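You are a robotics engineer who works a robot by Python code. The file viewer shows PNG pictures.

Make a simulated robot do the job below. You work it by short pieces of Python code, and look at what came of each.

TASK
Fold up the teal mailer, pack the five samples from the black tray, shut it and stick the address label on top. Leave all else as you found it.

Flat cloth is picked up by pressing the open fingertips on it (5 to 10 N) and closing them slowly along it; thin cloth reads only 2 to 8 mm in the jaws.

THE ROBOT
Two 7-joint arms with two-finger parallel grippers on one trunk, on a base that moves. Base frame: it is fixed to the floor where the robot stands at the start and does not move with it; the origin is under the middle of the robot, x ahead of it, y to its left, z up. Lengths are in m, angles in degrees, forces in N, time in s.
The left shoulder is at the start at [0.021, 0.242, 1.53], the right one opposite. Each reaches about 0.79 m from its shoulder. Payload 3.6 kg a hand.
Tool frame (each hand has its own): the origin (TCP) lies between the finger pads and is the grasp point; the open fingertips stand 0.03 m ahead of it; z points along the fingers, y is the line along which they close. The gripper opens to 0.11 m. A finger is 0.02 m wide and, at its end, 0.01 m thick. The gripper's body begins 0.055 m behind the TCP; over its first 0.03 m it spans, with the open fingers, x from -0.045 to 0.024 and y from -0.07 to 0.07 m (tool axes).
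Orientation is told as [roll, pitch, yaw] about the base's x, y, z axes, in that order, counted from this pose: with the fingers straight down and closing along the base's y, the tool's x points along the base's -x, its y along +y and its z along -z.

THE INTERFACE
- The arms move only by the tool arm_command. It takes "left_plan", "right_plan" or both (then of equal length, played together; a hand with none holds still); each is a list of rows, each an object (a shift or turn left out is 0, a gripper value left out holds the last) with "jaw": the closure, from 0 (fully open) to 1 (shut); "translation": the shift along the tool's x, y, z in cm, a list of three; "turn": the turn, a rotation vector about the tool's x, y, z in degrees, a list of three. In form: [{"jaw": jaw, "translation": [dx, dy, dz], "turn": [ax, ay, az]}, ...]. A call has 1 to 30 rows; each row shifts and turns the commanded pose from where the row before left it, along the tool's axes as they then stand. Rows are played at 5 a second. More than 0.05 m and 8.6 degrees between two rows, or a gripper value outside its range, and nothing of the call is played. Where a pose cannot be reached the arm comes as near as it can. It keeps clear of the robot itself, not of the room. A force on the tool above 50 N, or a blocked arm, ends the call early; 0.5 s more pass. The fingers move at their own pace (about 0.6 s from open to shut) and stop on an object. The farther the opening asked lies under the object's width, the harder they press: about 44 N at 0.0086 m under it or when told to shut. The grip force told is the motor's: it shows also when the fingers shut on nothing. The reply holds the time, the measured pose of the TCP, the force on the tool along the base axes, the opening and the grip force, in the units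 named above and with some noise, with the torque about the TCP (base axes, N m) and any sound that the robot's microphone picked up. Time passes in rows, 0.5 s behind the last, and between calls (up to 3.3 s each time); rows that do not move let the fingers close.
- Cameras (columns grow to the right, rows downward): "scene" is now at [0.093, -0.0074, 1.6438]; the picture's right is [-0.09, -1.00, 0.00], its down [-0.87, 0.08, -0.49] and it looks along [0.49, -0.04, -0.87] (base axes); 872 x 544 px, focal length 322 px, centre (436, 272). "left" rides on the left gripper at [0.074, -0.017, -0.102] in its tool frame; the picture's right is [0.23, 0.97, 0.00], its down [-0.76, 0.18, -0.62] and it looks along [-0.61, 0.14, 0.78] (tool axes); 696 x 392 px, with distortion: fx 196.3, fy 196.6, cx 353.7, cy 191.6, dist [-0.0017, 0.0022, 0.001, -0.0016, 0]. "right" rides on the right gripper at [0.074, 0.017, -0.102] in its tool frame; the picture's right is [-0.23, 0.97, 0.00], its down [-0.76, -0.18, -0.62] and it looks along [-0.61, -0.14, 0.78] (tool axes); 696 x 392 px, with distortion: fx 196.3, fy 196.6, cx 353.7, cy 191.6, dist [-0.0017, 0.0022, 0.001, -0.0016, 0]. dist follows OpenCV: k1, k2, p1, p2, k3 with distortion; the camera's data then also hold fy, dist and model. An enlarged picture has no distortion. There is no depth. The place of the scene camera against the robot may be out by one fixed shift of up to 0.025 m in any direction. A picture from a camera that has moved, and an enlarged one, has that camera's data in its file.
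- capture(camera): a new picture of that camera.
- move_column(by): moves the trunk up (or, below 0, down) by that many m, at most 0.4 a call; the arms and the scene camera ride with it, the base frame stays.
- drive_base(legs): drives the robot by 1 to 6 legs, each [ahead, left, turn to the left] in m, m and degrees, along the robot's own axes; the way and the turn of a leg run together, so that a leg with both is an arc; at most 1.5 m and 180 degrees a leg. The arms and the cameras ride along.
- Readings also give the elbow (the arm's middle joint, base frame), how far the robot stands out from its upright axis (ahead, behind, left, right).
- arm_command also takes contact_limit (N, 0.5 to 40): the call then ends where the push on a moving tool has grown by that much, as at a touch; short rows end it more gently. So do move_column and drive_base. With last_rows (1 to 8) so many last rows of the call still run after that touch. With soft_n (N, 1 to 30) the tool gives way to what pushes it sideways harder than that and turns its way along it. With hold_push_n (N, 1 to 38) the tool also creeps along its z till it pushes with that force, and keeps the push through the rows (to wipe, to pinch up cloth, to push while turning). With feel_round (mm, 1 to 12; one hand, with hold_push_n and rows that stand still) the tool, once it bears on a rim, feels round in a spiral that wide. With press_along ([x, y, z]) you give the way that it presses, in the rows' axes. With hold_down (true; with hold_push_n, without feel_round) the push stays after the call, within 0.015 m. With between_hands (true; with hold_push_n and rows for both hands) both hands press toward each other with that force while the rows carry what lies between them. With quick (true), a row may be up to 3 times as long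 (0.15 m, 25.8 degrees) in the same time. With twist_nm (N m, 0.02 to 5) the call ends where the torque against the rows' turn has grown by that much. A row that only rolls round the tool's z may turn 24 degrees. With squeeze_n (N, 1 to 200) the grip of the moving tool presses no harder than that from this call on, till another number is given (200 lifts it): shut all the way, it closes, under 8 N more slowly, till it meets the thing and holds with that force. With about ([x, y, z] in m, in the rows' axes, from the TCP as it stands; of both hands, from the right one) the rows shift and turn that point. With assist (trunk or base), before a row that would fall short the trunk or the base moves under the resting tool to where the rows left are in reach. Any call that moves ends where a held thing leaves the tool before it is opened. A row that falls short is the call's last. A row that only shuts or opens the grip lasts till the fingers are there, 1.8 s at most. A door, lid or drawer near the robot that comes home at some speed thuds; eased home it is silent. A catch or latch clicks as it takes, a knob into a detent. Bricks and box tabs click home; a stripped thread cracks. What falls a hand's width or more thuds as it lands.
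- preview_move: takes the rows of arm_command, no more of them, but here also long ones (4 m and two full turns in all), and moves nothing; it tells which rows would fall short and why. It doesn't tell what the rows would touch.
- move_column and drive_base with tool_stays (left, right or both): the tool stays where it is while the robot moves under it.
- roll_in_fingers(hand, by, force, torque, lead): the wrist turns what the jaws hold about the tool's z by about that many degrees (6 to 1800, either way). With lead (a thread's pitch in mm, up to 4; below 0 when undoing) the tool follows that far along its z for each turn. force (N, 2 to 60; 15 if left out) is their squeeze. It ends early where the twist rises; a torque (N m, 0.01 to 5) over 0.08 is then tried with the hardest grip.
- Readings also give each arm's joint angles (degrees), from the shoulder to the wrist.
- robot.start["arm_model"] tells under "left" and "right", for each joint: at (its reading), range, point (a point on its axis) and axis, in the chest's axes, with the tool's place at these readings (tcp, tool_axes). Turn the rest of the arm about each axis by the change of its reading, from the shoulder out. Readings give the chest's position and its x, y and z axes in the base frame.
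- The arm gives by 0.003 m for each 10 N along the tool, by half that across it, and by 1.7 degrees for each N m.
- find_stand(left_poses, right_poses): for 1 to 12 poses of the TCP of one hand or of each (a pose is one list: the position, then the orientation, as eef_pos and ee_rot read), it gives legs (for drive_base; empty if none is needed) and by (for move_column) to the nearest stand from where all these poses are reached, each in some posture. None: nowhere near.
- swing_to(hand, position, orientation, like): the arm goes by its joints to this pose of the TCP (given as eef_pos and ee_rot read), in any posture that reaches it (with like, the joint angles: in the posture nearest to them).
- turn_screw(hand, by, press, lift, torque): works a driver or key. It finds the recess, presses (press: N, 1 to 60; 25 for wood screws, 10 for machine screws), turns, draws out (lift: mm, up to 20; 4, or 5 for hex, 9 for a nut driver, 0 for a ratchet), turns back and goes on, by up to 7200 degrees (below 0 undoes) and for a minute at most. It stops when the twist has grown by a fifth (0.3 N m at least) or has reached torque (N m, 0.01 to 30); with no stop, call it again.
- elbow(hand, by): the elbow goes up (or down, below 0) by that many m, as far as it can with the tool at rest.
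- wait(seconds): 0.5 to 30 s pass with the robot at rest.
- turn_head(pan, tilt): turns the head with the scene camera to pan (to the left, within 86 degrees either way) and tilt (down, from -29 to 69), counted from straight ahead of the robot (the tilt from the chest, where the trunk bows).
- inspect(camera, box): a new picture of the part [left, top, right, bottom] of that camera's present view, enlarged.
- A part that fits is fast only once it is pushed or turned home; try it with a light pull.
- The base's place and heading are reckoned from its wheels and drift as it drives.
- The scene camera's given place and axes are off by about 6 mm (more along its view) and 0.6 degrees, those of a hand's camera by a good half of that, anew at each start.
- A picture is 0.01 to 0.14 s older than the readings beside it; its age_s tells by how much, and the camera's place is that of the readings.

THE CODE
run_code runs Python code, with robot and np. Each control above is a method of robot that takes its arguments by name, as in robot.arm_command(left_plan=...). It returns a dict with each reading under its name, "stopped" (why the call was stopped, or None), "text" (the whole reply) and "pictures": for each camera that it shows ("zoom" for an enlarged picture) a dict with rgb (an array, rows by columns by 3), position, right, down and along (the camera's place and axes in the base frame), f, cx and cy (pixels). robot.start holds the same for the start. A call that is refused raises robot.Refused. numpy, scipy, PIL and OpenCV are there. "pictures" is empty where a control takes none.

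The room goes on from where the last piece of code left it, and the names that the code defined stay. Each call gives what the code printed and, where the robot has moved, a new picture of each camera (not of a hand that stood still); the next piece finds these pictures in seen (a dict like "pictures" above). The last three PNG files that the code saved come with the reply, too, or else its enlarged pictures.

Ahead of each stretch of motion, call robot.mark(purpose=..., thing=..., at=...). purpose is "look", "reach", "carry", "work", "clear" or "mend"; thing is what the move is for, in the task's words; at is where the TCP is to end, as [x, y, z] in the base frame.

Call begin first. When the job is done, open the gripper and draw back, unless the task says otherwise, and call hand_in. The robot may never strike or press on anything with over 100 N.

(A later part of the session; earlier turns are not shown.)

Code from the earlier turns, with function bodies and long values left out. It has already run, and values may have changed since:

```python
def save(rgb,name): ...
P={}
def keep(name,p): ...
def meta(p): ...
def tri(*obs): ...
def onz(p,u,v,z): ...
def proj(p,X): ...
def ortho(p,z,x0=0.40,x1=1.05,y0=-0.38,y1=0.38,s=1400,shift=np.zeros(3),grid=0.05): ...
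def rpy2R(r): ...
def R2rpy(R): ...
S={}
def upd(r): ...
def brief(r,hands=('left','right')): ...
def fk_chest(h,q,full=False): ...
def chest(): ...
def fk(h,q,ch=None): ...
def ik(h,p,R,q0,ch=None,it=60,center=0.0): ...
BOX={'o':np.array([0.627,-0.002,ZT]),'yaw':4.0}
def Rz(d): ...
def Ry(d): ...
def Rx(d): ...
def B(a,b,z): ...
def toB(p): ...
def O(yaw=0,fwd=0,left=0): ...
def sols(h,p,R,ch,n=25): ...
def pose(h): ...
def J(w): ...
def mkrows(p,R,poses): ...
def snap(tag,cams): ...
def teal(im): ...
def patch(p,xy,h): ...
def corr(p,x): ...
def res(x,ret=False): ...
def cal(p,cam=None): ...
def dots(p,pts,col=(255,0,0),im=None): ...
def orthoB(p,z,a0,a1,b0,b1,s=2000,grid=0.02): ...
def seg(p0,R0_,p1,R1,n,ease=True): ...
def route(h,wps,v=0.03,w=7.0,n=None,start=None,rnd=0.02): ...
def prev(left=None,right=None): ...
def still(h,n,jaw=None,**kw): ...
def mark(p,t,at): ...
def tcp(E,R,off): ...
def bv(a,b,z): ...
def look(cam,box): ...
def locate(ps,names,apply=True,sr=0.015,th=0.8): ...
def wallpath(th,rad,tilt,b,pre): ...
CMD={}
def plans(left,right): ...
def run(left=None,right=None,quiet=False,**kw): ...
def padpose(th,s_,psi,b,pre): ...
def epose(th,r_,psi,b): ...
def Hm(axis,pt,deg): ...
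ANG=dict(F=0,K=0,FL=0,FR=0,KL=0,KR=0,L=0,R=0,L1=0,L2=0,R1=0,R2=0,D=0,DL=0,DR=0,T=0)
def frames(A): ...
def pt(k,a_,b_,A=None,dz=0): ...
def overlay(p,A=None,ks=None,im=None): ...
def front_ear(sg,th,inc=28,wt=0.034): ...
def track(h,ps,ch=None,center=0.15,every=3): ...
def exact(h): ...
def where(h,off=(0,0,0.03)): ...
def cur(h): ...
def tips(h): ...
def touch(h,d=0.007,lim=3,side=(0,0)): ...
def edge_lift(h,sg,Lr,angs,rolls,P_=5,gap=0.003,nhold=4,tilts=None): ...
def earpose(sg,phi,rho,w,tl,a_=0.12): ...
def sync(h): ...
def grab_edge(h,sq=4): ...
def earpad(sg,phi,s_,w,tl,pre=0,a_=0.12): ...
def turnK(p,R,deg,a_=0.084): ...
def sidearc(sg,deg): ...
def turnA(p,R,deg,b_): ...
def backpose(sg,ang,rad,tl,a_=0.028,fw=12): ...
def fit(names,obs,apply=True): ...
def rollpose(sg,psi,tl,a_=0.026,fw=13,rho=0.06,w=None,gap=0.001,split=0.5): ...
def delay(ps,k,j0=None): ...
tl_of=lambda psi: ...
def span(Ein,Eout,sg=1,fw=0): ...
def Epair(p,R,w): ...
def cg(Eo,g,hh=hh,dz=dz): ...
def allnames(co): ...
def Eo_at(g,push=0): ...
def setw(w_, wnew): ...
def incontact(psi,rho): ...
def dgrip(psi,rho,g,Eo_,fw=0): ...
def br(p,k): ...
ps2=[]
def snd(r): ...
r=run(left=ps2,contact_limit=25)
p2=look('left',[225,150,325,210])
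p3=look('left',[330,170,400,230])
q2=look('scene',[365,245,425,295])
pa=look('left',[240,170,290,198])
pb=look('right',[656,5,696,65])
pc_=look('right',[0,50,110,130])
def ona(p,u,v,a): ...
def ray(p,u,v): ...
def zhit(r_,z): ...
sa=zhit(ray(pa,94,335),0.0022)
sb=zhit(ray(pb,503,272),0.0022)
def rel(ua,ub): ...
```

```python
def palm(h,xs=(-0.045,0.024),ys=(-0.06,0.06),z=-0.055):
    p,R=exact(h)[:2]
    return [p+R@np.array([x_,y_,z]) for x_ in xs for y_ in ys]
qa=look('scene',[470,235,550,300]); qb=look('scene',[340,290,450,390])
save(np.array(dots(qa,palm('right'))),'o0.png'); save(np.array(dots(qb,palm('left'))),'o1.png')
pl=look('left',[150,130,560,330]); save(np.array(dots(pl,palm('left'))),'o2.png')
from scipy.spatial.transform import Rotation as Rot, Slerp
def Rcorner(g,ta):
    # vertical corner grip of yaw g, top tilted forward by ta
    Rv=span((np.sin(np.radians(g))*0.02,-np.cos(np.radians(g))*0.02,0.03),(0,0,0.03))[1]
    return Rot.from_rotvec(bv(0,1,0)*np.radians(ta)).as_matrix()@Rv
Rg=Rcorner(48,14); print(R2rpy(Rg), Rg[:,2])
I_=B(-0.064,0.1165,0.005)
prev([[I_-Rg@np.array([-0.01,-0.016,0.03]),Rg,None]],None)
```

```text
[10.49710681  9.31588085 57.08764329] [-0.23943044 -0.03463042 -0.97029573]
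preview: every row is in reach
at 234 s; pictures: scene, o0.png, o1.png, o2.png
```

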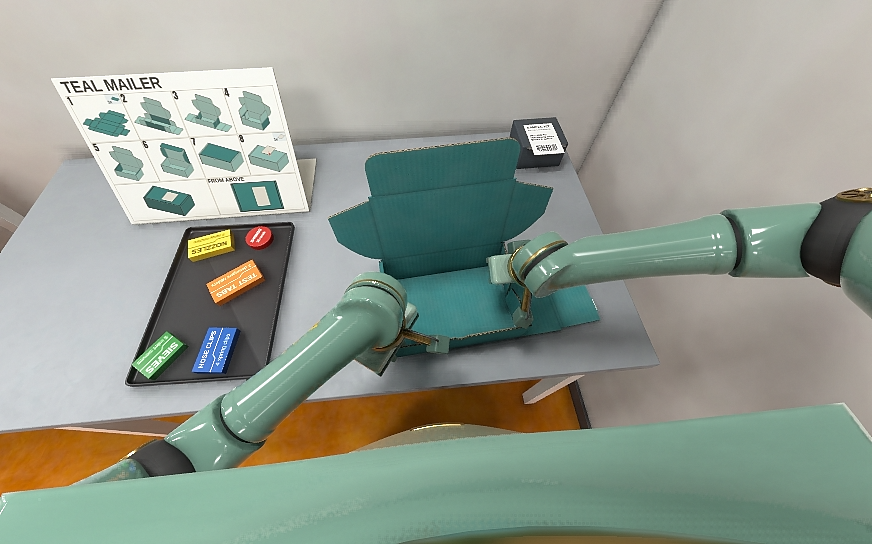

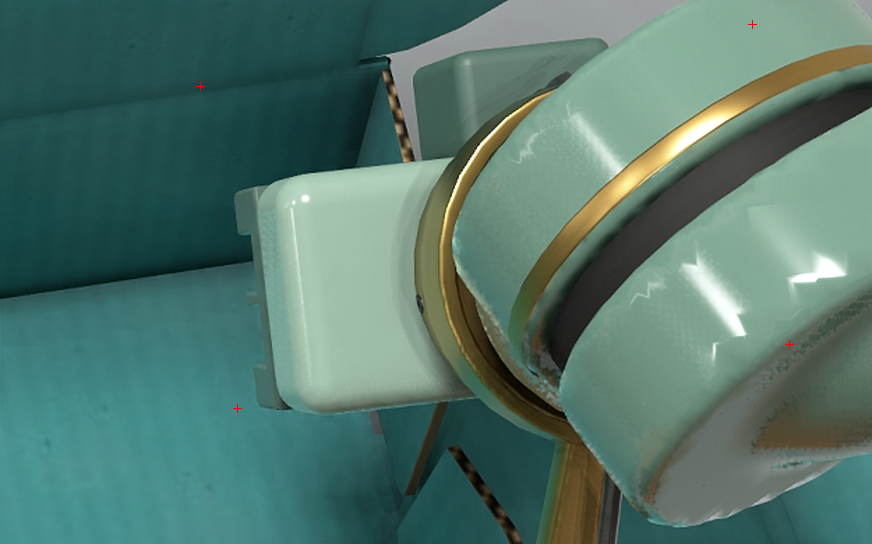

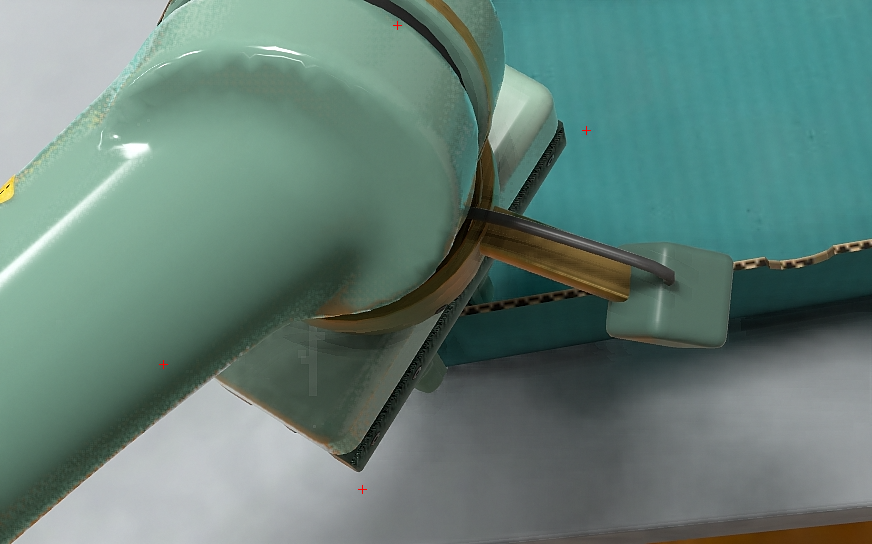

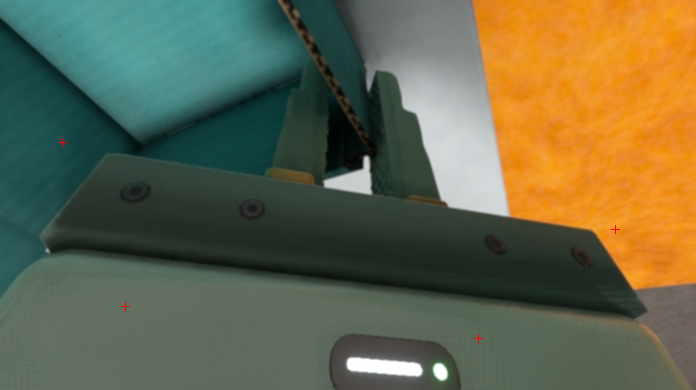

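```python
def boxpts(xr,yr,zr,n=5):
    g=np.stack(np.meshgrid(np.linspace(*xr,n),np.linspace(*yr,n+2),np.linspace(*zr,n),indexing='ij'),-1).reshape(-1,3); return g
def handboxes(h,w):
    s_=-1 if h=='left' else 1
    return {'f1':((-.01,.01),(w/2,w/2+.016),(-.058,.03)),'f2':((-.01,.01),(-w/2-.016,-w/2),(-.058,.03)),
     'body':((-.026,.026),(-.057,.057),(-.14,-.057)),'el':((-.07,-.026),(-.024,.024),(-.145,-.08)),
     'wrist':((-.042,.042),(-.042,.042),(-.32,-.14)),'cam':((.06,.1),(s_*.017-.018,s_*.017+.018),(-.135,-.098)),'br':((.03,.08),(s_*.012-.01,s_*.012+.01),(-.15,-.125))}
def handpts(h,p,R,w,skip=()):
    return {k:p+boxpts(*b)@R.T for k,b in handboxes(h,w).items() if k not in skip}
def dist_to_hand(X,h,p,R,w):
    L_=(X-p)@R; best=1;bk=None
    for k,b in handboxes(h,w).items():
        lo=np.array([v[0] for v in b]);hi=np.array([v[1] for v in b])
        d_=np.linalg.norm(np.maximum(0,np.maximum(lo-L_,L_-hi)),axis=1).min()
        if d_<best:best,bk=d_,k
    return best,bk
def toBs(X): 
    c,s_=np.cos(np.radians(BOX['yaw'])),np.sin(np.radians(BOX['yaw'])); D=X-BOX['o']
    return np.stack([c*D[:,0]+s_*D[:,1],-s_*D[:,0]+c*D[:,1],D[:,2]],1)
def lidclear(X):
    Y=toBs(X); Y=Y[(Y[:,2]<0.33)&(abs(Y[:,1])<0.2)]
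    return (0.083+Y[:,2]/np.tan(np.radians(ANG['K']))-Y[:,0]).min()
pL,RL=exact('left')[:2]
Oc=B(-0.0837,0.1276,0.035)
RLn=Rz(-6)@RL; pLn=Oc+Rz(-6)@(pL-Oc)
print(np.round(O(0,10,0)[:,2],2),np.round(O(0,0,20)[:,2],2),np.round(O(20,0,0)[:,0],2))
res_=[]
for tl in (20,25,30):
  best=[]
  for a0 in (0.0,0.01,0.02,0.03,0.04,0.05,0.06):
    for yw in range(-30,130,10):
      for fw in (-10,0,10,20):
        R=O(yw,fw,tl); p=B(a0,0.1215,0.084)-R@np.array([0,0,0.03])
        X=np.vstack(list(handpts('right',p,R,0).values()))
        d1,k=dist_to_hand(X,'left',pLn,RLn,0.016); d2=lidclear(X)
        best.append((round(min(d1,d2),4),a0,yw,fw,round(d1,4),k,round(d2,4)))
  best.sort(reverse=True); print(tl,best[:5])
```

```text
[ 0.17  0.02 -0.98] [-0.05  0.34 -0.94] [-0.88 -0.47  0.  ]
20 [(np.float64(0.0049), 0.03, 90, 0, np.float64(0.0049), 'body', np.float64(0.0049)), (np.float64(0.0034), 0.02, 40, 0, np.float64(0.0034), 'body', np.float64(0.005)), (np.float64(0.002), 0.03, 80, 0, np.float64(0.0044), 'body', np.float64(0.002)), (np.float64(0.0013), 0.05, 90, 10, np.float64(0.0059), 'body', np.float64(0.0013)), (np.float64(0.0009), 0.03, 50, 0, np.float64(0.001), 'body', np.float64(0.0009))]
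25 [(np.float64(0.0037), 0.03, 90, 0, np.float64(0.0037), 'body', np.float64(0.0046)), (np.float64(0.0032), 0.02, 120, 0, np.float64(0.0032), 'wrist', np.float64(0.01)), (np.float64(0.0019), 0.03, 80, 0, np.float64(0.0063), 'body', np.float64(0.0019)), (np.float64(0.0011), 0.02, 30, 0, np.float64(0.0054), 'body', np.float64(0.0011)), (np.float64(0.001), 0.05, 90, 10, np.float64(0.0052), 'body', np.float64(0.001))]
30 [(np.float64(0.0037), 0.04, 80, 10, np.float64(0.0037), 'body', np.float64(0.0083)), (np.float64(0.0035), 0.03, 90, 0, np.float64(0.0035), 'body', np.float64(0.0043)), (np.float64(0.0028), 0.02, 110, 0, np.float64(0.0028), 'body', np.float64(0.0094)), (np.float64(0.0026), 0.06, 70, 20, np.float64(0.0026), 'body', np.float64(0.004)), (np.float64(0.0023), 0.04, 70, 10, np.float64(0.0023), 'body', np.float64(0.0062))]
at 234 s; pictures: none, as the robot has not moved
```

```python
for w_ in (0,0.05,0.08,0.11):
 for tl in (10,20,30,40):
  best=[]
  for a0 in (0.01,0.02,0.03,0.04,0.05,0.06):
    for yw in (range(-30,130,10) if w_==0 else range(-30,50,10)):
      for fw in (0,10,20):
        R=O(yw,fw,tl); p=B(a0,0.1215,0.084)-R@np.array([0,w_/2+(0.003 if w_ else 0),0.03])
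        X=np.vstack(list(handpts('right',p,R,w_).values()))
        d1,k=dist_to_hand(X,'left',pLn,RLn,0.016); d2=lidclear(X)
        best.append((round(float(min(d1,d2)),4),a0,yw,fw,round(float(d1),4),k,round(float(d2),4)))
  best.sort(reverse=True); print(w_,tl,best[:3])
```

```text
0 10 [(0.005, 0.03, 90, 0, 0.005, 'wrist', 0.0053), (0.0021, 0.03, 80, 0, 0.0027, 'body', 0.0021), (0.0018, 0.03, 100, 0, 0.0044, 'body', 0.0018)]
0 20 [(0.0049, 0.03, 90, 0, 0.0049, 'body', 0.0049), (0.0034, 0.02, 40, 0, 0.0034, 'body', 0.005), (0.002, 0.03, 80, 0, 0.0044, 'body', 0.002)]
0 30 [(0.0037, 0.04, 80, 10, 0.0037, 'body', 0.0083), (0.0035, 0.03, 90, 0, 0.0035, 'body', 0.0043), (0.0028, 0.02, 110, 0, 0.0028, 'body', 0.0094)]
0 40 [(0.0081, 0.02, 60, 0, 0.0081, 'body', 0.0089), (0.0078, 0.01, 10, 0, 0.0078, 'body', 0.009), (0.0075, 0.02, 110, 0, 0.0075, 'body', 0.0089)]
0.05 10 [(0.0, 0.06, 0, 20, 0.0, 'body', 0.0061), (0.0, 0.06, -10, 20, 0.0, 'body', 0.0081), (0.0, 0.06, -20, 20, 0.0, 'body', 0.0115)]
0.05 20 [(0.0002, 0.03, 20, 10, 0.0002, 'body', 0.0006), (0.0, 0.06, 0, 20, 0.0, 'body', 0.0053), (0.0, 0.06, -10, 20, 0.0, 'body', 0.0076)]
0.05 30 [(0.0057, 0.02, 40, 10, 0.0057, 'body', 0.0073), (0.0049, 0.03, 10, 10, 0.0049, 'body', 0.0049), (0.0046, 0.02, 10, 10, 0.0046, 'body', 0.0149)]
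0.05 40 [(0.0106, 0.01, 0, 0, 0.0178, 'body', 0.0106), (0.0104, 0.02, 10, 10, 0.0104, 'body', 0.0139), (0.0103, 0.04, 20, 20, 0.0103, 'body', 0.0116)]
0.08 10 [(0.0007, 0.02, 30, 10, 0.0007, 'body', 0.0009), (0.0, 0.06, 0, 20, 0.0, 'body', 0.006), (0.0, 0.06, -10, 20, 0.0, 'body', 0.0104)]
0.08 20 [(0.006, 0.04, 20, 20, 0.006, 'body', 0.0061), (0.0053, 0.02, 20, 10, 0.0057, 'body', 0.0053), (0.0044, 0.01, 40, 10, 0.0044, 'body', 0.0068)]
0.08 30 [(0.0114, 0.02, 10, 10, 0.0114, 'body', 0.012), (0.0112, 0.01, 0, 0, 0.013, 'body', 0.0112), (0.0093, 0.01, 30, 10, 0.0093, 'body', 0.0096)]
0.08 40 [(0.0157, 0.01, -10, 0, 0.0195, 'body', 0.0157), (0.0145, 0.03, 20, 20, 0.0147, 'body', 0.0145), (0.0134, 0.04, 10, 20, 0.0182, 'body', 0.0134)]
0.11 10 [(0.0034, 0.01, 30, 10, 0.0055, 'body', 0.0034), (0.0016, 0.03, 20, 20, 0.0016, 'body', 0.0073), (0.0013, 0.01, 20, 10, 0.0013, 'body', 0.0108)]
0.11 20 [(0.0101, 0.02, 10, 10, 0.0136, 'body', 0.0101), (0.01, 0.01, 20, 10, 0.0104, 'body', 0.01), (0.0076, 0.04, 10, 20, 0.0076, 'body', 0.0129)]
0.11 30 [(0.0151, 0.01, 10, 10, 0.0151, 'body', 0.019), (0.0143, 0.03, 10, 20, 0.0143, 'cam', 0.0217), (0.0142, 0.01, -10, 0, 0.0142, 'body', 0.0188)]
0.11 40 [(0.0204, 0.03, 10, 20, 0.0228, 'body', 0.0204), (0.0201, 0.02, 0, 10, 0.0225, 'cam', 0.0201), (0.0181, 0.04, 0, 20, 0.0181, 'cam', 0.0221)]
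at 234 s; pictures: none, as the robot has not moved
```

```python
pc,Rc=CMD['left'][:2]
Eo3=pc+Rc@np.array([-0.003,0.009,0.03])
Rn=Rz(-5.5)@Rc@Rx(-6.0)
Eon=Eo3+np.array([-0.0050,0.0035,0.0025])
pn=Eon-Rn@np.array([-0.003,0.0078,0.03])
L_=[[a[0],a[1],None] for a in seg(pc,Rc,pn,Rn,5)]
L_[2][2]=1.0
pr_,Rr_=CMD['right'][:2]
shift=np.array(S['right_eef_pos'])-pr_
pk_,Rk_=turnK(pr_+shift,Rr_,2.0)[:2]; pk_=pk_-shift
print(pk_-pr_,R2rpy(Rr_),R2rpy(Rk_),R2rpy(Rn))
R_=[[a[0],a[1],None] for a in seg(pr_,Rr_,pk_,Rk_,5)]
prev(L_,R_)
```

```text
[-0.00255958 -0.00037021 -0.00183608] [ -1.59297695 -28.52559284   6.95082634] [ -1.54115625 -30.52508457   6.92528477] [ 2.62488607  0.         54.22999701]
preview: every row is in reach
at 234 s; pictures: scene
```

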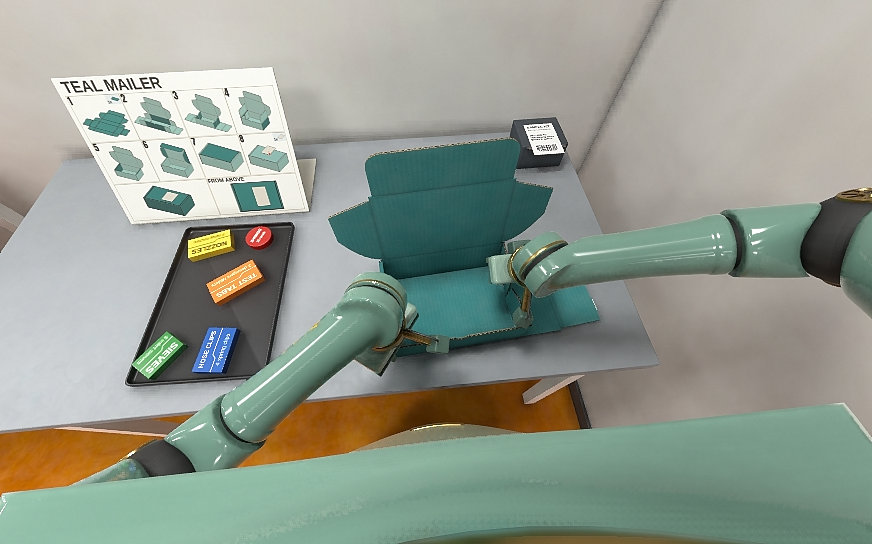

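```python
pk_,Rk_=turnK(pr_+shift,Rr_,3.0)[:2]; pk_=pk_-shift
R_=[[a[0],a[1],None] for a in seg(pr_,Rr_,pk_,Rk_,5)]
mark('work','teal mailer: seat the left grip and stand the back wall upright',L_[-1][0])
r=run(left=L_,right=R_); snd(r)
p2=look('left',[225,150,325,210]); P['nl2']=p2
p3=look('left',[330,170,400,230]); P['nl3']=p3
q=look('scene',[330,220,620,400]); P['ns']=q
save(br(p2,1.6),'o0.png'); save(br(p3,2.2),'o1.png'); save(np.array(overlay(q)),'o2.png')
print(np.round([toB(t) for t in tips('left')],4))
```

```text
t 235.1 stopped None
left [0.4877 0.089  0.8654] [ 0.6 -0.3 53.8] F [-1.3, 3.9, 12.8] M [-0.79, -0.84, -0.01] w 0.0156 gf 38.5 
   q [16.9, 14.4, -53.5, 109.6, 69.4, -134.0, 157.4] el [0.3141, 0.3109, 1.0049]
right [ 0.6332 -0.1337  0.8723] [ -0.8 -31.9   5.7] F [5.8, -7.5, -0.2] M [0.45, 0.05, -0.4] w 0.0021 gf 44.2 
   q [61.5, 40.3, -105.1, 109.9, 39.2, -78.3, 115.4] el [0.4851, -0.3967, 1.1583]
  >> left joints allow a turn about the tool's z of: [340.0, -30.0]
  >> right joints allow a turn about the tool's z of: [140.0, -320.0]
SOUND []
[[-0.0702  0.1206  0.0341]
 [-0.0814  0.1315  0.0342]
 [-0.0842  0.1063  0.0339]
 [-0.0954  0.1172  0.0341]]
at 235 s; pictures: scene, right, left, o0.png, o1.png, o2.png
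```

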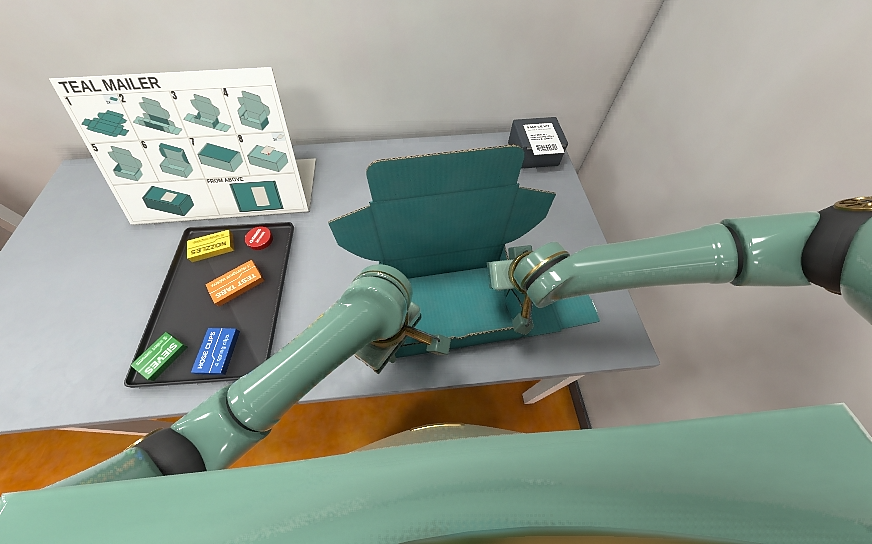

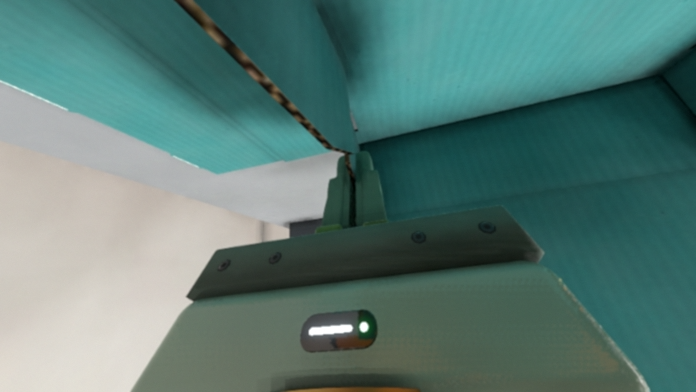

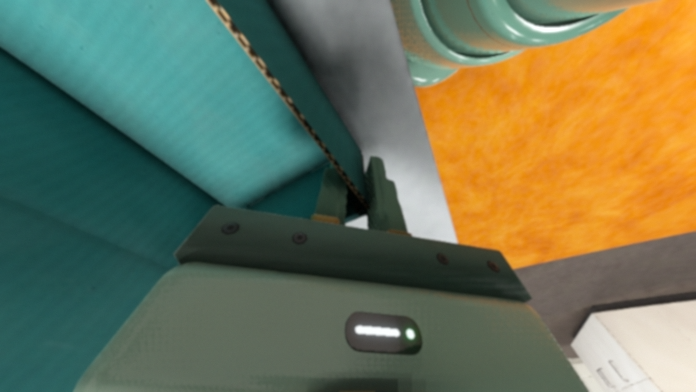

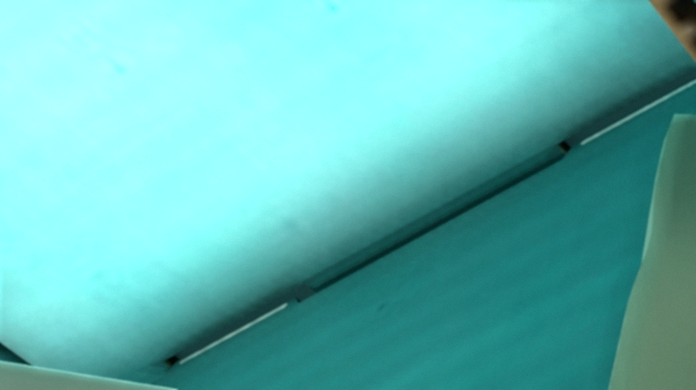

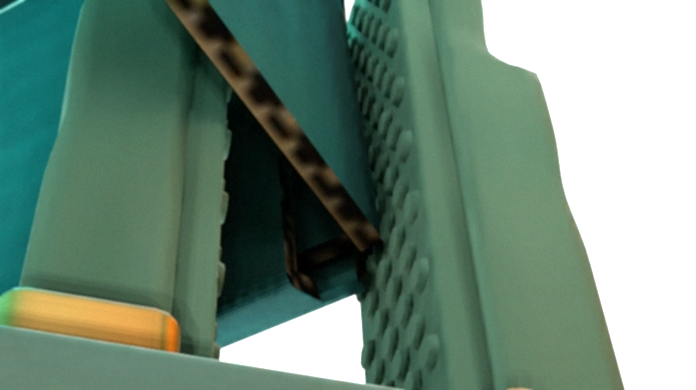

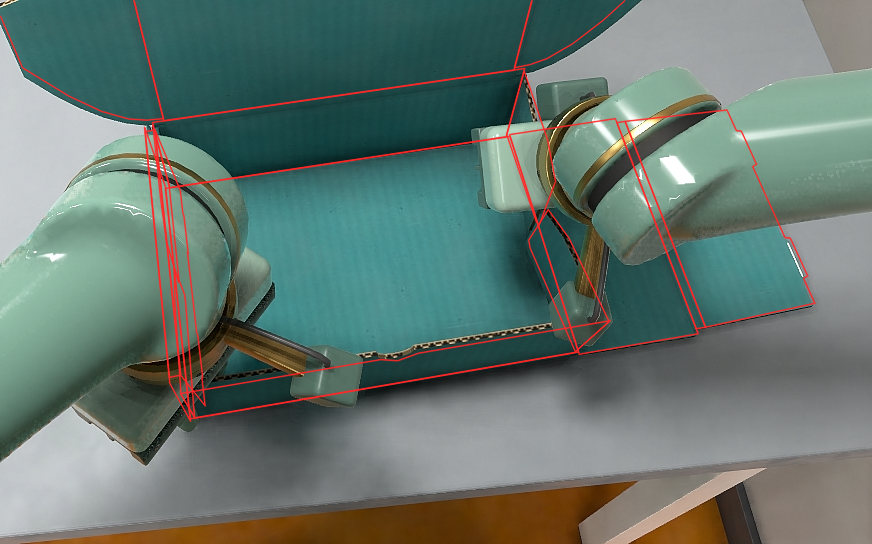

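```python
q2=look('scene',[320,130,580,290]); P['ns2']=q2
save(np.array(overlay(q2)),'o0.png')
pr=look('right',[0,0,696,392]); save(np.array(overlay(pr)),'o1.png')
p1=look('left',[100,0,500,230]); save(np.array(overlay(p1)),'o2.png')
```

```text
at 235 s; pictures: o0.png, o1.png, o2.png
```

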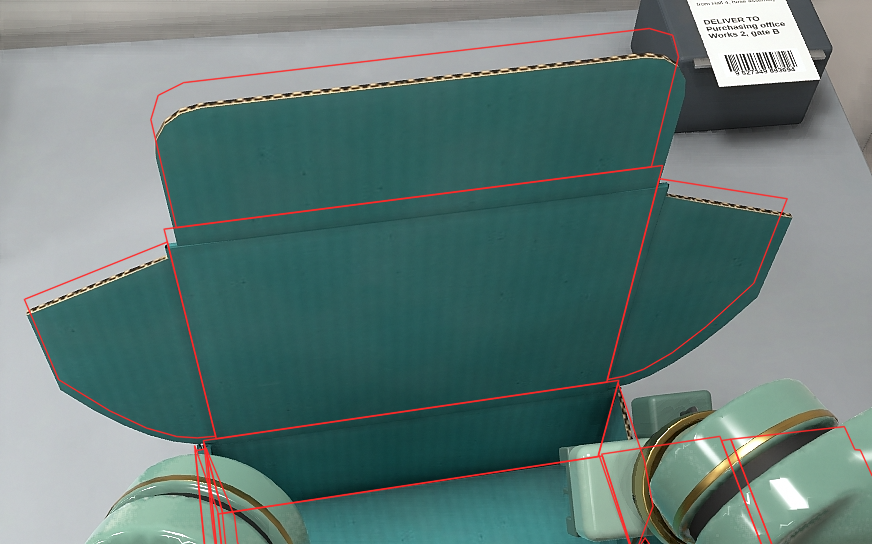

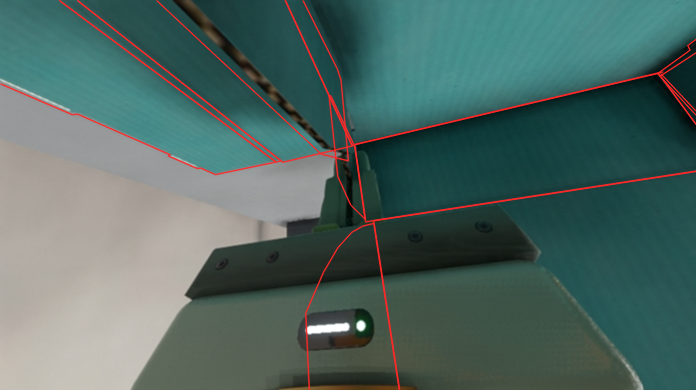

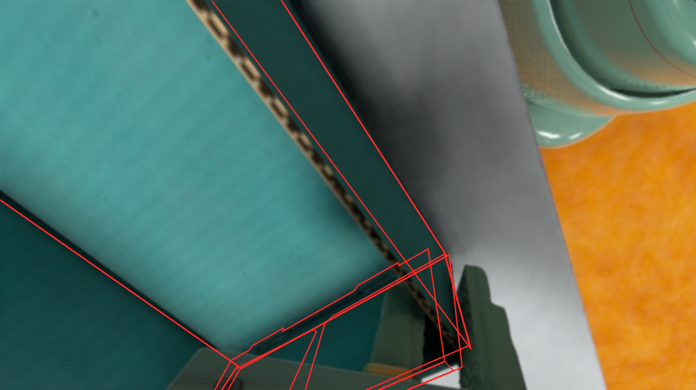

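```python
obs=[(q2,'DL',0.298,0.1895,28,315),(q2,'DR',0.298,-0.1895,791,216),(q2,'D',0.3305,0.1175,166,245),(q2,'D',0.3305,-0.1175,668,183),(q2,'DL',0.237,0.1895,61,391),(q2,'DR',0.237,-0.1895,757,298),
(q,'R2',-0.0785,-0.2955,812,304),(q,'R',-0.0855,-0.21,696,336),(q,'F',-0.165,0.011,384,353),(pr,'R2',0.0785,-0.2955,216,174),(pr,'K',0.084,0.125,660,73),(q2,'K',0.1655,-0.125,619,387)]
fit(['da','db','dyaw','F','K'],obs)
ANG.update(L=90,L1=65,L2=115)
print(BOX)
pL,RL=exact('left')[:2]
for tl in (25,30,35):
  best=[]
  for a0 in (0.0,0.01,0.015,0.02,0.025,0.03,0.04):
    for yw in range(-20,40,5):
      for fw in (5,10,15,20,25):
        R=O(yw,fw,tl); p=B(a0,0.1195,0.084)-R@np.array([0,0.055,0.03])
        X=np.vstack(list(handpts('right',p,R,0.11).values()))
        d1,k=dist_to_hand(X,'left',pL,RL,0.016); d2=lidclear(X)
        best.append((round(float(min(d1,d2)),4),a0,yw,fw,round(float(d1),4),k,round(float(d2),4)))
  best.sort(reverse=True); print(tl,best[:4])
```

```text
{'da': -0.4, 'db': 1.0, 'dyaw': -0.1, 'F': 87.3, 'K': 89.5} res mm [-3.1  0.3  1.  -1.1 -1.2  1.5  0.1  0.2 -2.4 -0.2 -0.1 -2.4  1.   0.1
  0.2 -1.  -4.2  0.2 -1.4 -0.4 -0.9 -1.4 -0.1 -0.6]
{'o': array([ 0.58655464, -0.01632524,  0.8003    ]), 'yaw': np.float64(8.137588302817074)}
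25 [(0.006, 0.02, 15, 15, 0.006, 'body', 0.0079), (0.0058, 0.03, 15, 20, 0.0058, 'cam', 0.0094), (0.0052, 0.015, 10, 10, 0.0052, 'cam', 0.0071), (0.0048, 0.025, 20, 20, 0.0048, 'body', 0.0091)]
30 [(0.0093, 0.03, 15, 20, 0.0108, 'body', 0.0093), (0.008, 0.025, 10, 15, 0.0088, 'cam', 0.008), (0.0078, 0.02, 15, 15, 0.0088, 'body', 0.0078), (0.0075, 0.01, 5, 5, 0.0098, 'cam', 0.0075)]
35 [(0.0115, 0.02, 10, 15, 0.0115, 'cam', 0.0129), (0.0105, 0.025, 15, 20, 0.0105, 'body', 0.0142), (0.0095, 0.04, 10, 25, 0.0095, 'cam', 0.0145), (0.0095, 0.01, 10, 10, 0.0095, 'body', 0.0119)]
at 235 s; pictures: none, as the robot has not moved
```

```python
pa_,Ra_=exact('right')[:2]
Fr=np.array(S['right_force']);Mr=np.array(S['right_moment'])
zt=Ra_[:,2]; defl=0.00015*Fr+0.00015*(Fr@zt)*zt
CMD['right']=(pa_-defl,Rot.from_rotvec(-np.radians(1.7)*Mr).as_matrix()@Ra_)
print(CMD['right'][0],R2rpy(CMD['right'][1]),toB(CMD['right'][0]+CMD['right'][1]@np.array([0,0,.03])))
Rp=O(13,18,28)
cornerT=np.array([0.01,0.055,0.03])
def presspose(a,b,z,R=Rp): return B(a,b,z)-R@cornerT
p0r,R0r=CMD['right']
tip0=toB(p0r+R0r@np.array([0,0,.03]))
def tp(E,R): return B(*E)-R@np.array([0,0,0.03])
Rm=O(6,24,12)
wps=[(tp(tip0+[-0.012,0,0.03],R0r),R0r,J(0.016)),(tp([0.026,-0.118,0.108],R0r),R0r,J(0.016)),(tp([0.024,-0.03,0.115],Rm),Rm,J(0.08)),(presspose(0.016,0.095,0.103),Rp,0.0),(presspose(0.016,0.1205,0.097),Rp,0.0)]
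path=[[p0r,R0r,J(0.016)],[p0r,R0r,J(0.016)]]+route('right',wps,v=0.025,w=6,rnd=0.02)
print(len(path))
for a in path:
    w_=0.11*(1-a[2]) if a[2] is not None else 0.016
    X=np.vstack(list(handpts('right',a[0],a[1],w_).values()))
    print(np.round(toB(a[0]),3),round(w_,3),np.round(dist_to_hand(X,'left',pL,RL,0.016)[0],3),round(lidclear(X),3),np.round(toB(a[0]+a[1]@np.array([0.01,-w_/2-0.01,0.03])),3))
prev(None,path+[[presspose(0.016,0.1205,0.07),Rp,0.0]])
```

```text
[ 0.63178033 -0.13158531  0.8723363 ] [ -1.89279146 -31.90490465   6.85722679] [ 0.04427575 -0.12184597  0.0465824 ]
15
[ 0.028 -0.121  0.072] 0.016 0.093 0.03 [ 0.035 -0.14   0.042]
[ 0.028 -0.121  0.072] 0.016 0.093 0.03 [ 0.035 -0.14   0.042]
[ 0.024 -0.122  0.084] 0.016 0.095 0.034 [ 0.031 -0.141  0.054]
[ 0.019 -0.121  0.099] 0.016 0.093 0.04 [ 0.025 -0.14   0.069]
[ 0.014 -0.118  0.117] 0.016 0.091 0.045 [ 0.02  -0.137  0.086]
[ 0.011 -0.11   0.13 ] 0.08 0.088 0.047 [ 0.017 -0.16   0.101]
[ 0.011 -0.091  0.136] 0.08 0.078 0.049 [ 0.017 -0.14   0.104]
[ 0.011 -0.069  0.138] 0.08 0.063 0.048 [ 0.018 -0.115  0.103]
[ 0.012 -0.046  0.14 ] 0.08 0.048 0.042 [ 0.02  -0.09   0.102]
[ 0.015 -0.024  0.136] 0.11 0.036 0.035 [ 0.025 -0.081  0.092]
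[ 0.019 -0.005  0.128] 0.11 0.028 0.027 [ 0.031 -0.058  0.08 ]
[0.023 0.014 0.119] 0.11 0.024 0.02 [ 0.036 -0.036  0.068]
[0.026 0.031 0.112] 0.11 0.021 0.014 [ 0.04  -0.015  0.058]
[0.028 0.046 0.107] 0.11 0.012 0.012 [0.042 0.    0.053]
[0.028 0.059 0.104] 0.11 0.003 0.012 [0.042 0.013 0.049]
preview: every row is in reach
at 235 s; pictures: scene
```

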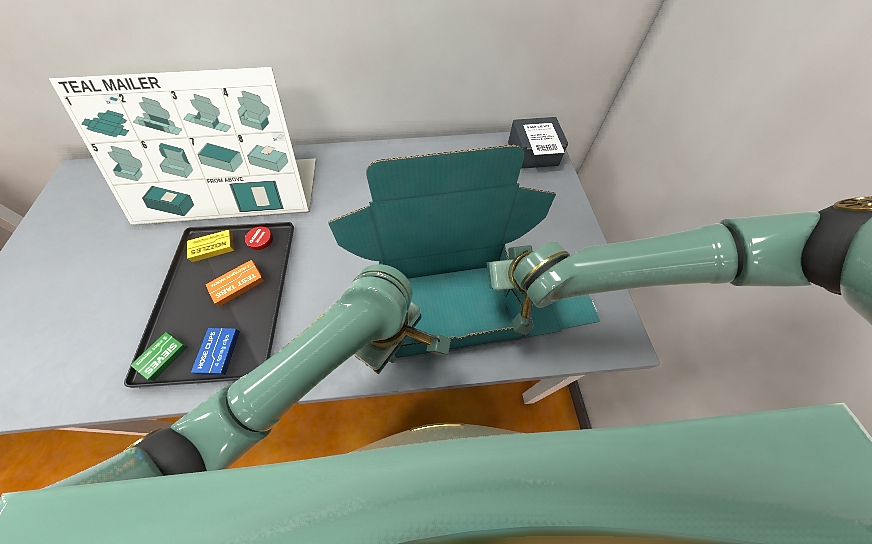

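```python
for tl in (28,31,34):
  best=[]
  for a0 in (0.0,0.005,0.01,0.015,0.02,0.025,0.03):
    for yw in range(0,30,4):
      for fw in (9,12,15,18,21,24):
        R=O(yw,fw,tl); dd=[]
        for z in (0.095,0.083):
            X=np.vstack(list(handpts('right',presspose(a0,0.1212,z,R),R,0.11).values()))
            d1,k=dist_to_hand(X,'left',pL,RL,0.016); dd.append((d1,k))
        d1,k=min(dd); d2=lidclear(X)
        best.append((round(float(min(d1,d2+0.002)),4),a0,yw,fw,round(float(d1),4),k,round(float(d2),4)))
  best.sort(reverse=True); print(tl,best[:4])
```

```text
28 [(0.0086, 0.025, 16, 21, 0.0086, 'cam', 0.0068), (0.0068, 0.02, 20, 21, 0.0068, 'body', 0.0056), (0.0067, 0.01, 12, 12, 0.0086, 'cam', 0.0047), (0.0066, 0.02, 16, 18, 0.0096, 'body', 0.0046)]
31 [(0.0087, 0.025, 16, 21, 0.0117, 'cam', 0.0067), (0.0085, 0.005, 8, 9, 0.0085, 'cam', 0.0074), (0.0084, 0.015, 12, 15, 0.009, 'cam', 0.0064), (0.0079, 0.02, 16, 21, 0.0079, 'body', 0.0117)]
34 [(0.0104, 0.005, 12, 12, 0.0104, 'body', 0.0096), (0.0103, 0.02, 12, 18, 0.0104, 'cam', 0.0083), (0.01, 0.0, 12, 9, 0.0102, 'body', 0.008), (0.0097, 0.015, 16, 18, 0.0097, 'body', 0.0095)]
at 235 s; pictures: none, as the robot has not moved
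```

```python
Rp=O(16,21,30)
Rm=O(7,26,12)
wps=[(tp(tip0+[-0.012,0,0.03],R0r),R0r,J(0.016)),(tp([0.026,-0.118,0.108],R0r),R0r,J(0.016)),(tp([0.024,-0.03,0.115],Rm),Rm,J(0.08)),(presspose(0.024,0.095,0.101,Rp),Rp,0.0),(presspose(0.024,0.1185,0.096,Rp),Rp,0.0)]
path=[[p0r,R0r,J(0.016)]]+route('right',wps,v=0.025,w=6,rnd=0.02)
path=[[a[0],a[1],path[max(i-1,0)][2]] for i,a in enumerate(path)]
path[1][0]=p0r*0.6+path[1][0]*0.4
mark('reach','teal mailer: top of the left wall',path[-1][0])
r=run(right=path); snd(r); print(S['left_force'],S['left_moment'],S['left_grip_width'])
p2=look('left',[225,150,325,210]); P['nl2']=p2
pr=look('right',[370,90,530,200]); P['nr']=pr
q=look('scene',[320,130,620,400]); P['ns']=q
save(br(p2,1.6),'o0.png'); save(br(pr,1.5),'o1.png'); save(np.array(overlay(q)),'o2.png')
pa_,Ra_=exact('right')[:2]; print(toB(pa_+Ra_@cornerT),R2rpy(Ra_),R2rpy(Rp))
```

```text
t 238.7 stopped None
right [0.6119 0.0457 0.9034] [ 26.2 -25.4  12.4] F [1.0, 0.1, -0.9] M [0.01, 0.0, -0.02] w 0.1099 gf 0.0 
   q [63.3, 25.7, -100.2, 101.5, 49.1, -50.5, 93.2] el [0.5171, -0.3254, 1.1467]
  >> right joints allow a turn about the tool's z of: [40.0, -280.0]
SOUND []
[0.2, 2.2, 11.9] [-1.09, -1.03, -0.12] 0.0155
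[0.02153797 0.12115004 0.09639986] [ 26.07524253 -25.39189842  12.5028791 ] [ 26.04299373 -25.85860551  12.37341595]
at 239 s; pictures: scene, right, o0.png, o1.png, o2.png
```

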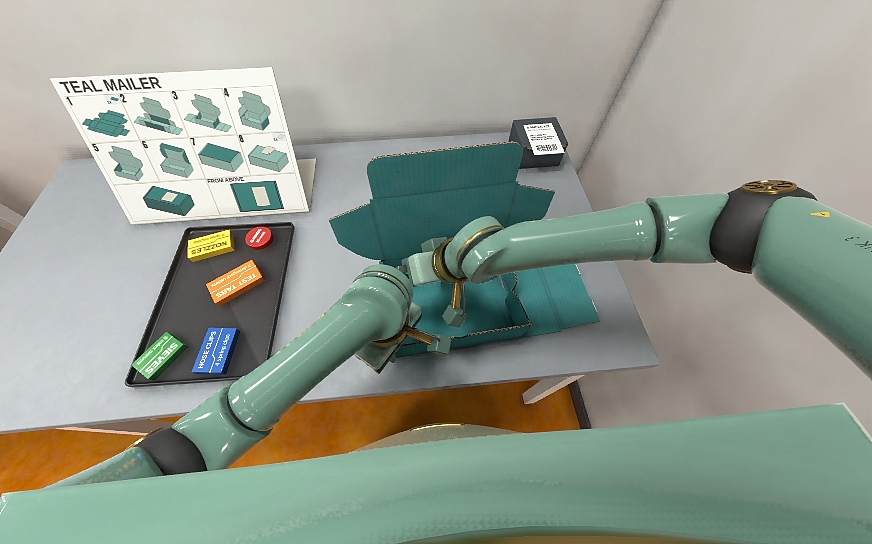

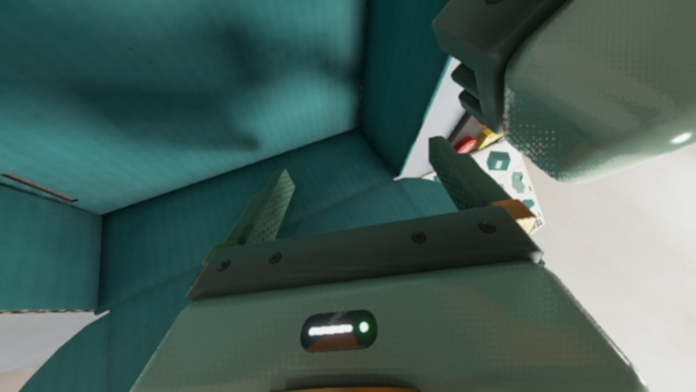

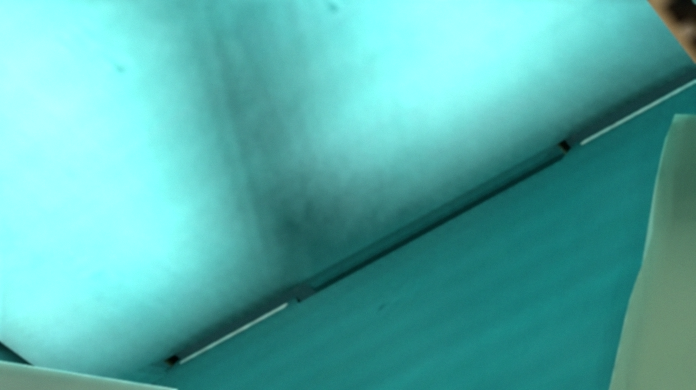

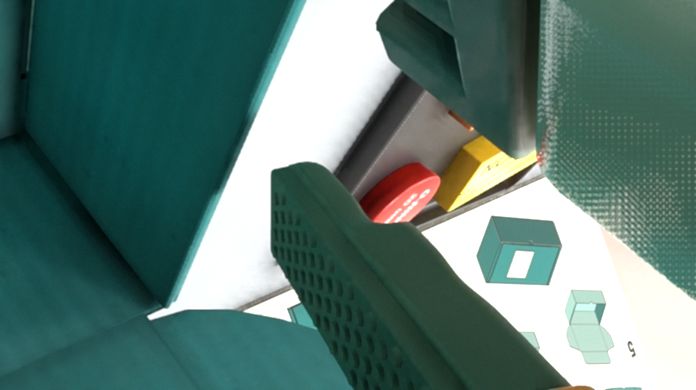

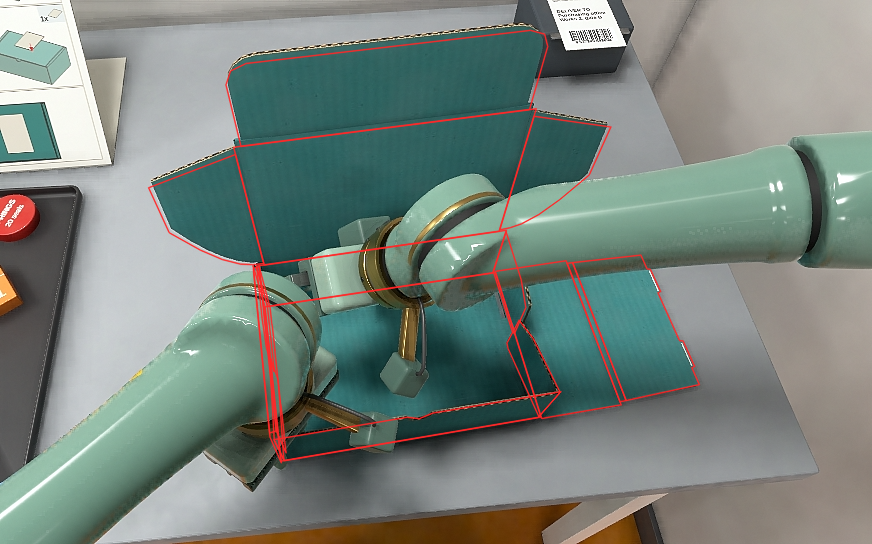

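```python
for u,v in [(303,0),(250,122),(172,303)]:
    print('crest',np.round(zhit(ray(pr,u,v),0.0875),4))
for u,v in [(30,20),(24,132)]:
    print('foot',np.round(zhit(ray(pr,u,v),0.005),4))
print(np.round(toB(np.array(pr['position'])),4))
tt=[pa_+Ra_@np.array([x_,0.055,0.03]) for x_ in (0.01,-0.01)]
print([np.round(toB(t),4) for t in tt])
im=dots(pr,tt+[B(a,0.1215,0.0876) for a in (0,0.02,0.04,0.06,0.082)]+[B(a,0.1204,0.006) for a in (0.06,0.078)])
save(np.array(im),'o0.png')
```

```text
crest [-0.0104  0.1201  0.0875]
crest [0.0147 0.1199 0.0875]
crest [0.0757 0.1196 0.0875]
foot [0.0417 0.1195 0.005 ]
foot [0.0818 0.1206 0.005 ]
[-0.0762  0.0209  0.1589]
[array([0.0215, 0.1212, 0.0964]), array([0.0396, 0.1225, 0.105 ])]
at 239 s; pictures: o0.png
```

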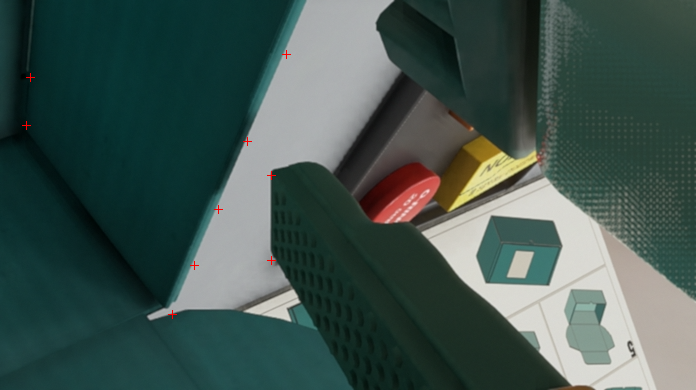

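```python
pc,Rc=CMD['right'][:2]
d1=bv(0,0,-0.009); d2=bv(0.0015,0.0019,-0.0174)
path=[[pc+d1*t,Rc,None] for t in (0.5,1.0)]+[[pc+d1+d2*t,Rc,None] for t in np.linspace(0.125,1,8)]
mark('work','teal mailer: press the left wall down till its tabs click',path[-1][0])
r=run(right=path,contact_limit=36); snd(r); print(S['left_force'],S['left_moment'],S['left_grip_width'])
p2=look('left',[225,150,325,210]); P['nl2']=p2
pr=look('right',[350,70,510,200]); P['nr']=pr
p3=look('left',[330,170,400,230])
save(br(p2,1.6),'o0.png'); save(br(pr,1.8),'o1.png'); save(br(p3,2.2),'o2.png')
pa_,Ra_=exact('right')[:2]; print(toB(pa_+Ra_@cornerT),R2rpy(Ra_))
```

```text
t 241.0 stopped None
right [0.6121 0.047  0.8885] [ 29.8 -25.7  11.1] F [1.2, -10.1, 27.7] M [1.68, 0.63, 0.14] w 0.1099 gf 0.3 
   q [60.5, 26.0, -99.6, 98.6, 45.8, -44.0, 90.4] el [0.5114, -0.3238, 1.134]
  >> right joints allow a turn about the tool's z of: [130.0, -330.0]
SOUND []
[2.8, 4.2, 12.6] [-0.54, -0.65, 0.04] 0.0155
[0.02174181 0.12223332 0.08514226] [ 29.81035128 -25.75897847  11.09013616]
at 241 s; pictures: scene, right, o0.png, o1.png, o2.png
```

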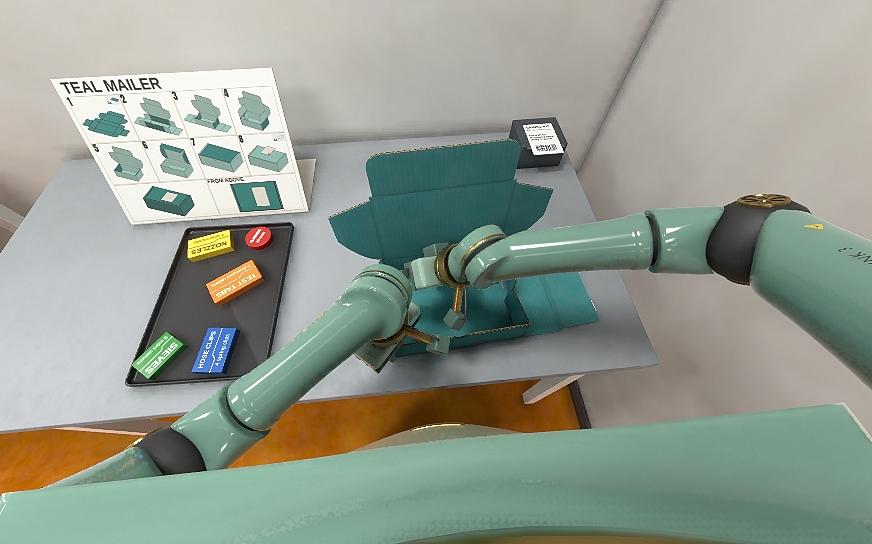

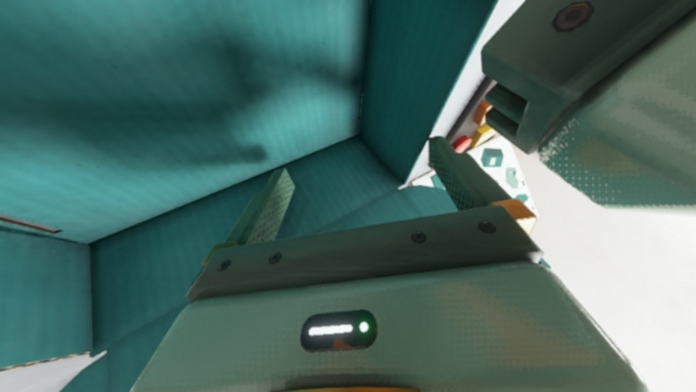

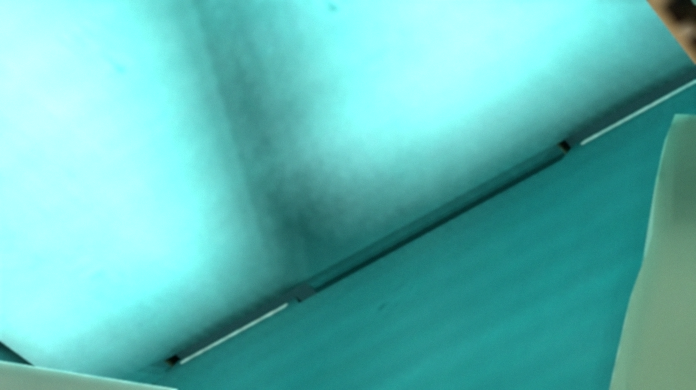

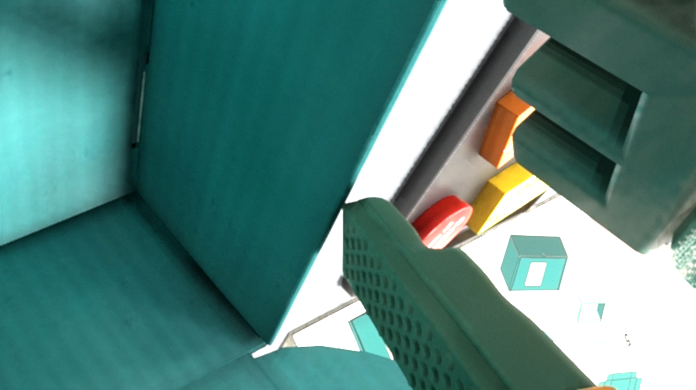

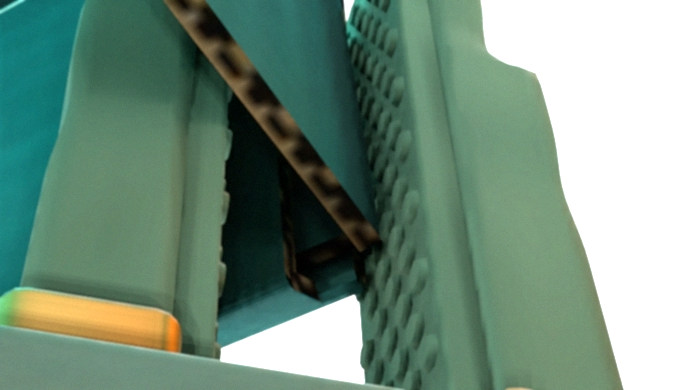

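```python
pc,Rc=CMD['right'][:2]
d2=bv(0.0,-0.0018,-0.006)
R_=[[pc+d2*t,Rc,None] for t in (0.3,0.6,0.85,1.0,1.0)]
pc,Rc=CMD['left'][:2]
Eo3=pc+Rc@np.array([0,0,0.03]); Rn=Rc@Rx(1.0); pn=Eo3-Rn@np.array([0,0,0.03])
L_=[[a[0],a[1],1.0] for a in seg(pc,Rc,pn,Rn,3)]; L_+= [L_[-1]]*2
mark('work','teal mailer: press the left wall down till its tabs click',R_[-1][0])
r=run(left=L_,right=R_,squeeze_n=17); snd(r)
p2=look('left',[225,150,325,210]); P['nl2']=p2
pr=look('right',[350,70,510,200]); P['nr']=pr
p3=look('left',[330,170,400,230])
save(br(p2,1.6),'o0.png'); save(br(pr,1.8),'o1.png'); save(br(p3,2.2),'o2.png')
pa_,Ra_=exact('right')[:2]; print(toB(pa_+Ra_@cornerT),R2rpy(Ra_))
```

```text
t 242.1 stopped None
left [0.4873 0.089  0.8653] [ 0.6 -0.3 53.9] F [4.9, 2.5, 12.1] M [-0.33, -0.45, 0.0] w 0.0164 gf 19.3 
   q [17.1, 14.3, -53.3, 109.0, 69.5, -133.8, 157.1] el [0.3135, 0.3082, 1.0035]
right [0.612  0.0452 0.8865] [ 31.3 -25.9  10.6] F [-1.0, -7.5, 34.8] M [2.01, 0.72, 0.22] w 0.1099 gf 0.1 
   q [60.0, 26.4, -99.5, 98.0, 45.4, -41.6, 89.3] el [0.5053, -0.3249, 1.137]
  >> left joints allow a turn about the tool's z of: [340.0, -30.0]
  >> right joints allow a turn about the tool's z of: [130.0, -330.0]
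SOUND []
[0.02102828 0.12254736 0.08465898] [ 31.24645058 -25.79878359  10.63592342]
at 242 s; pictures: scene, o0.png, o1.png, o2.png
```

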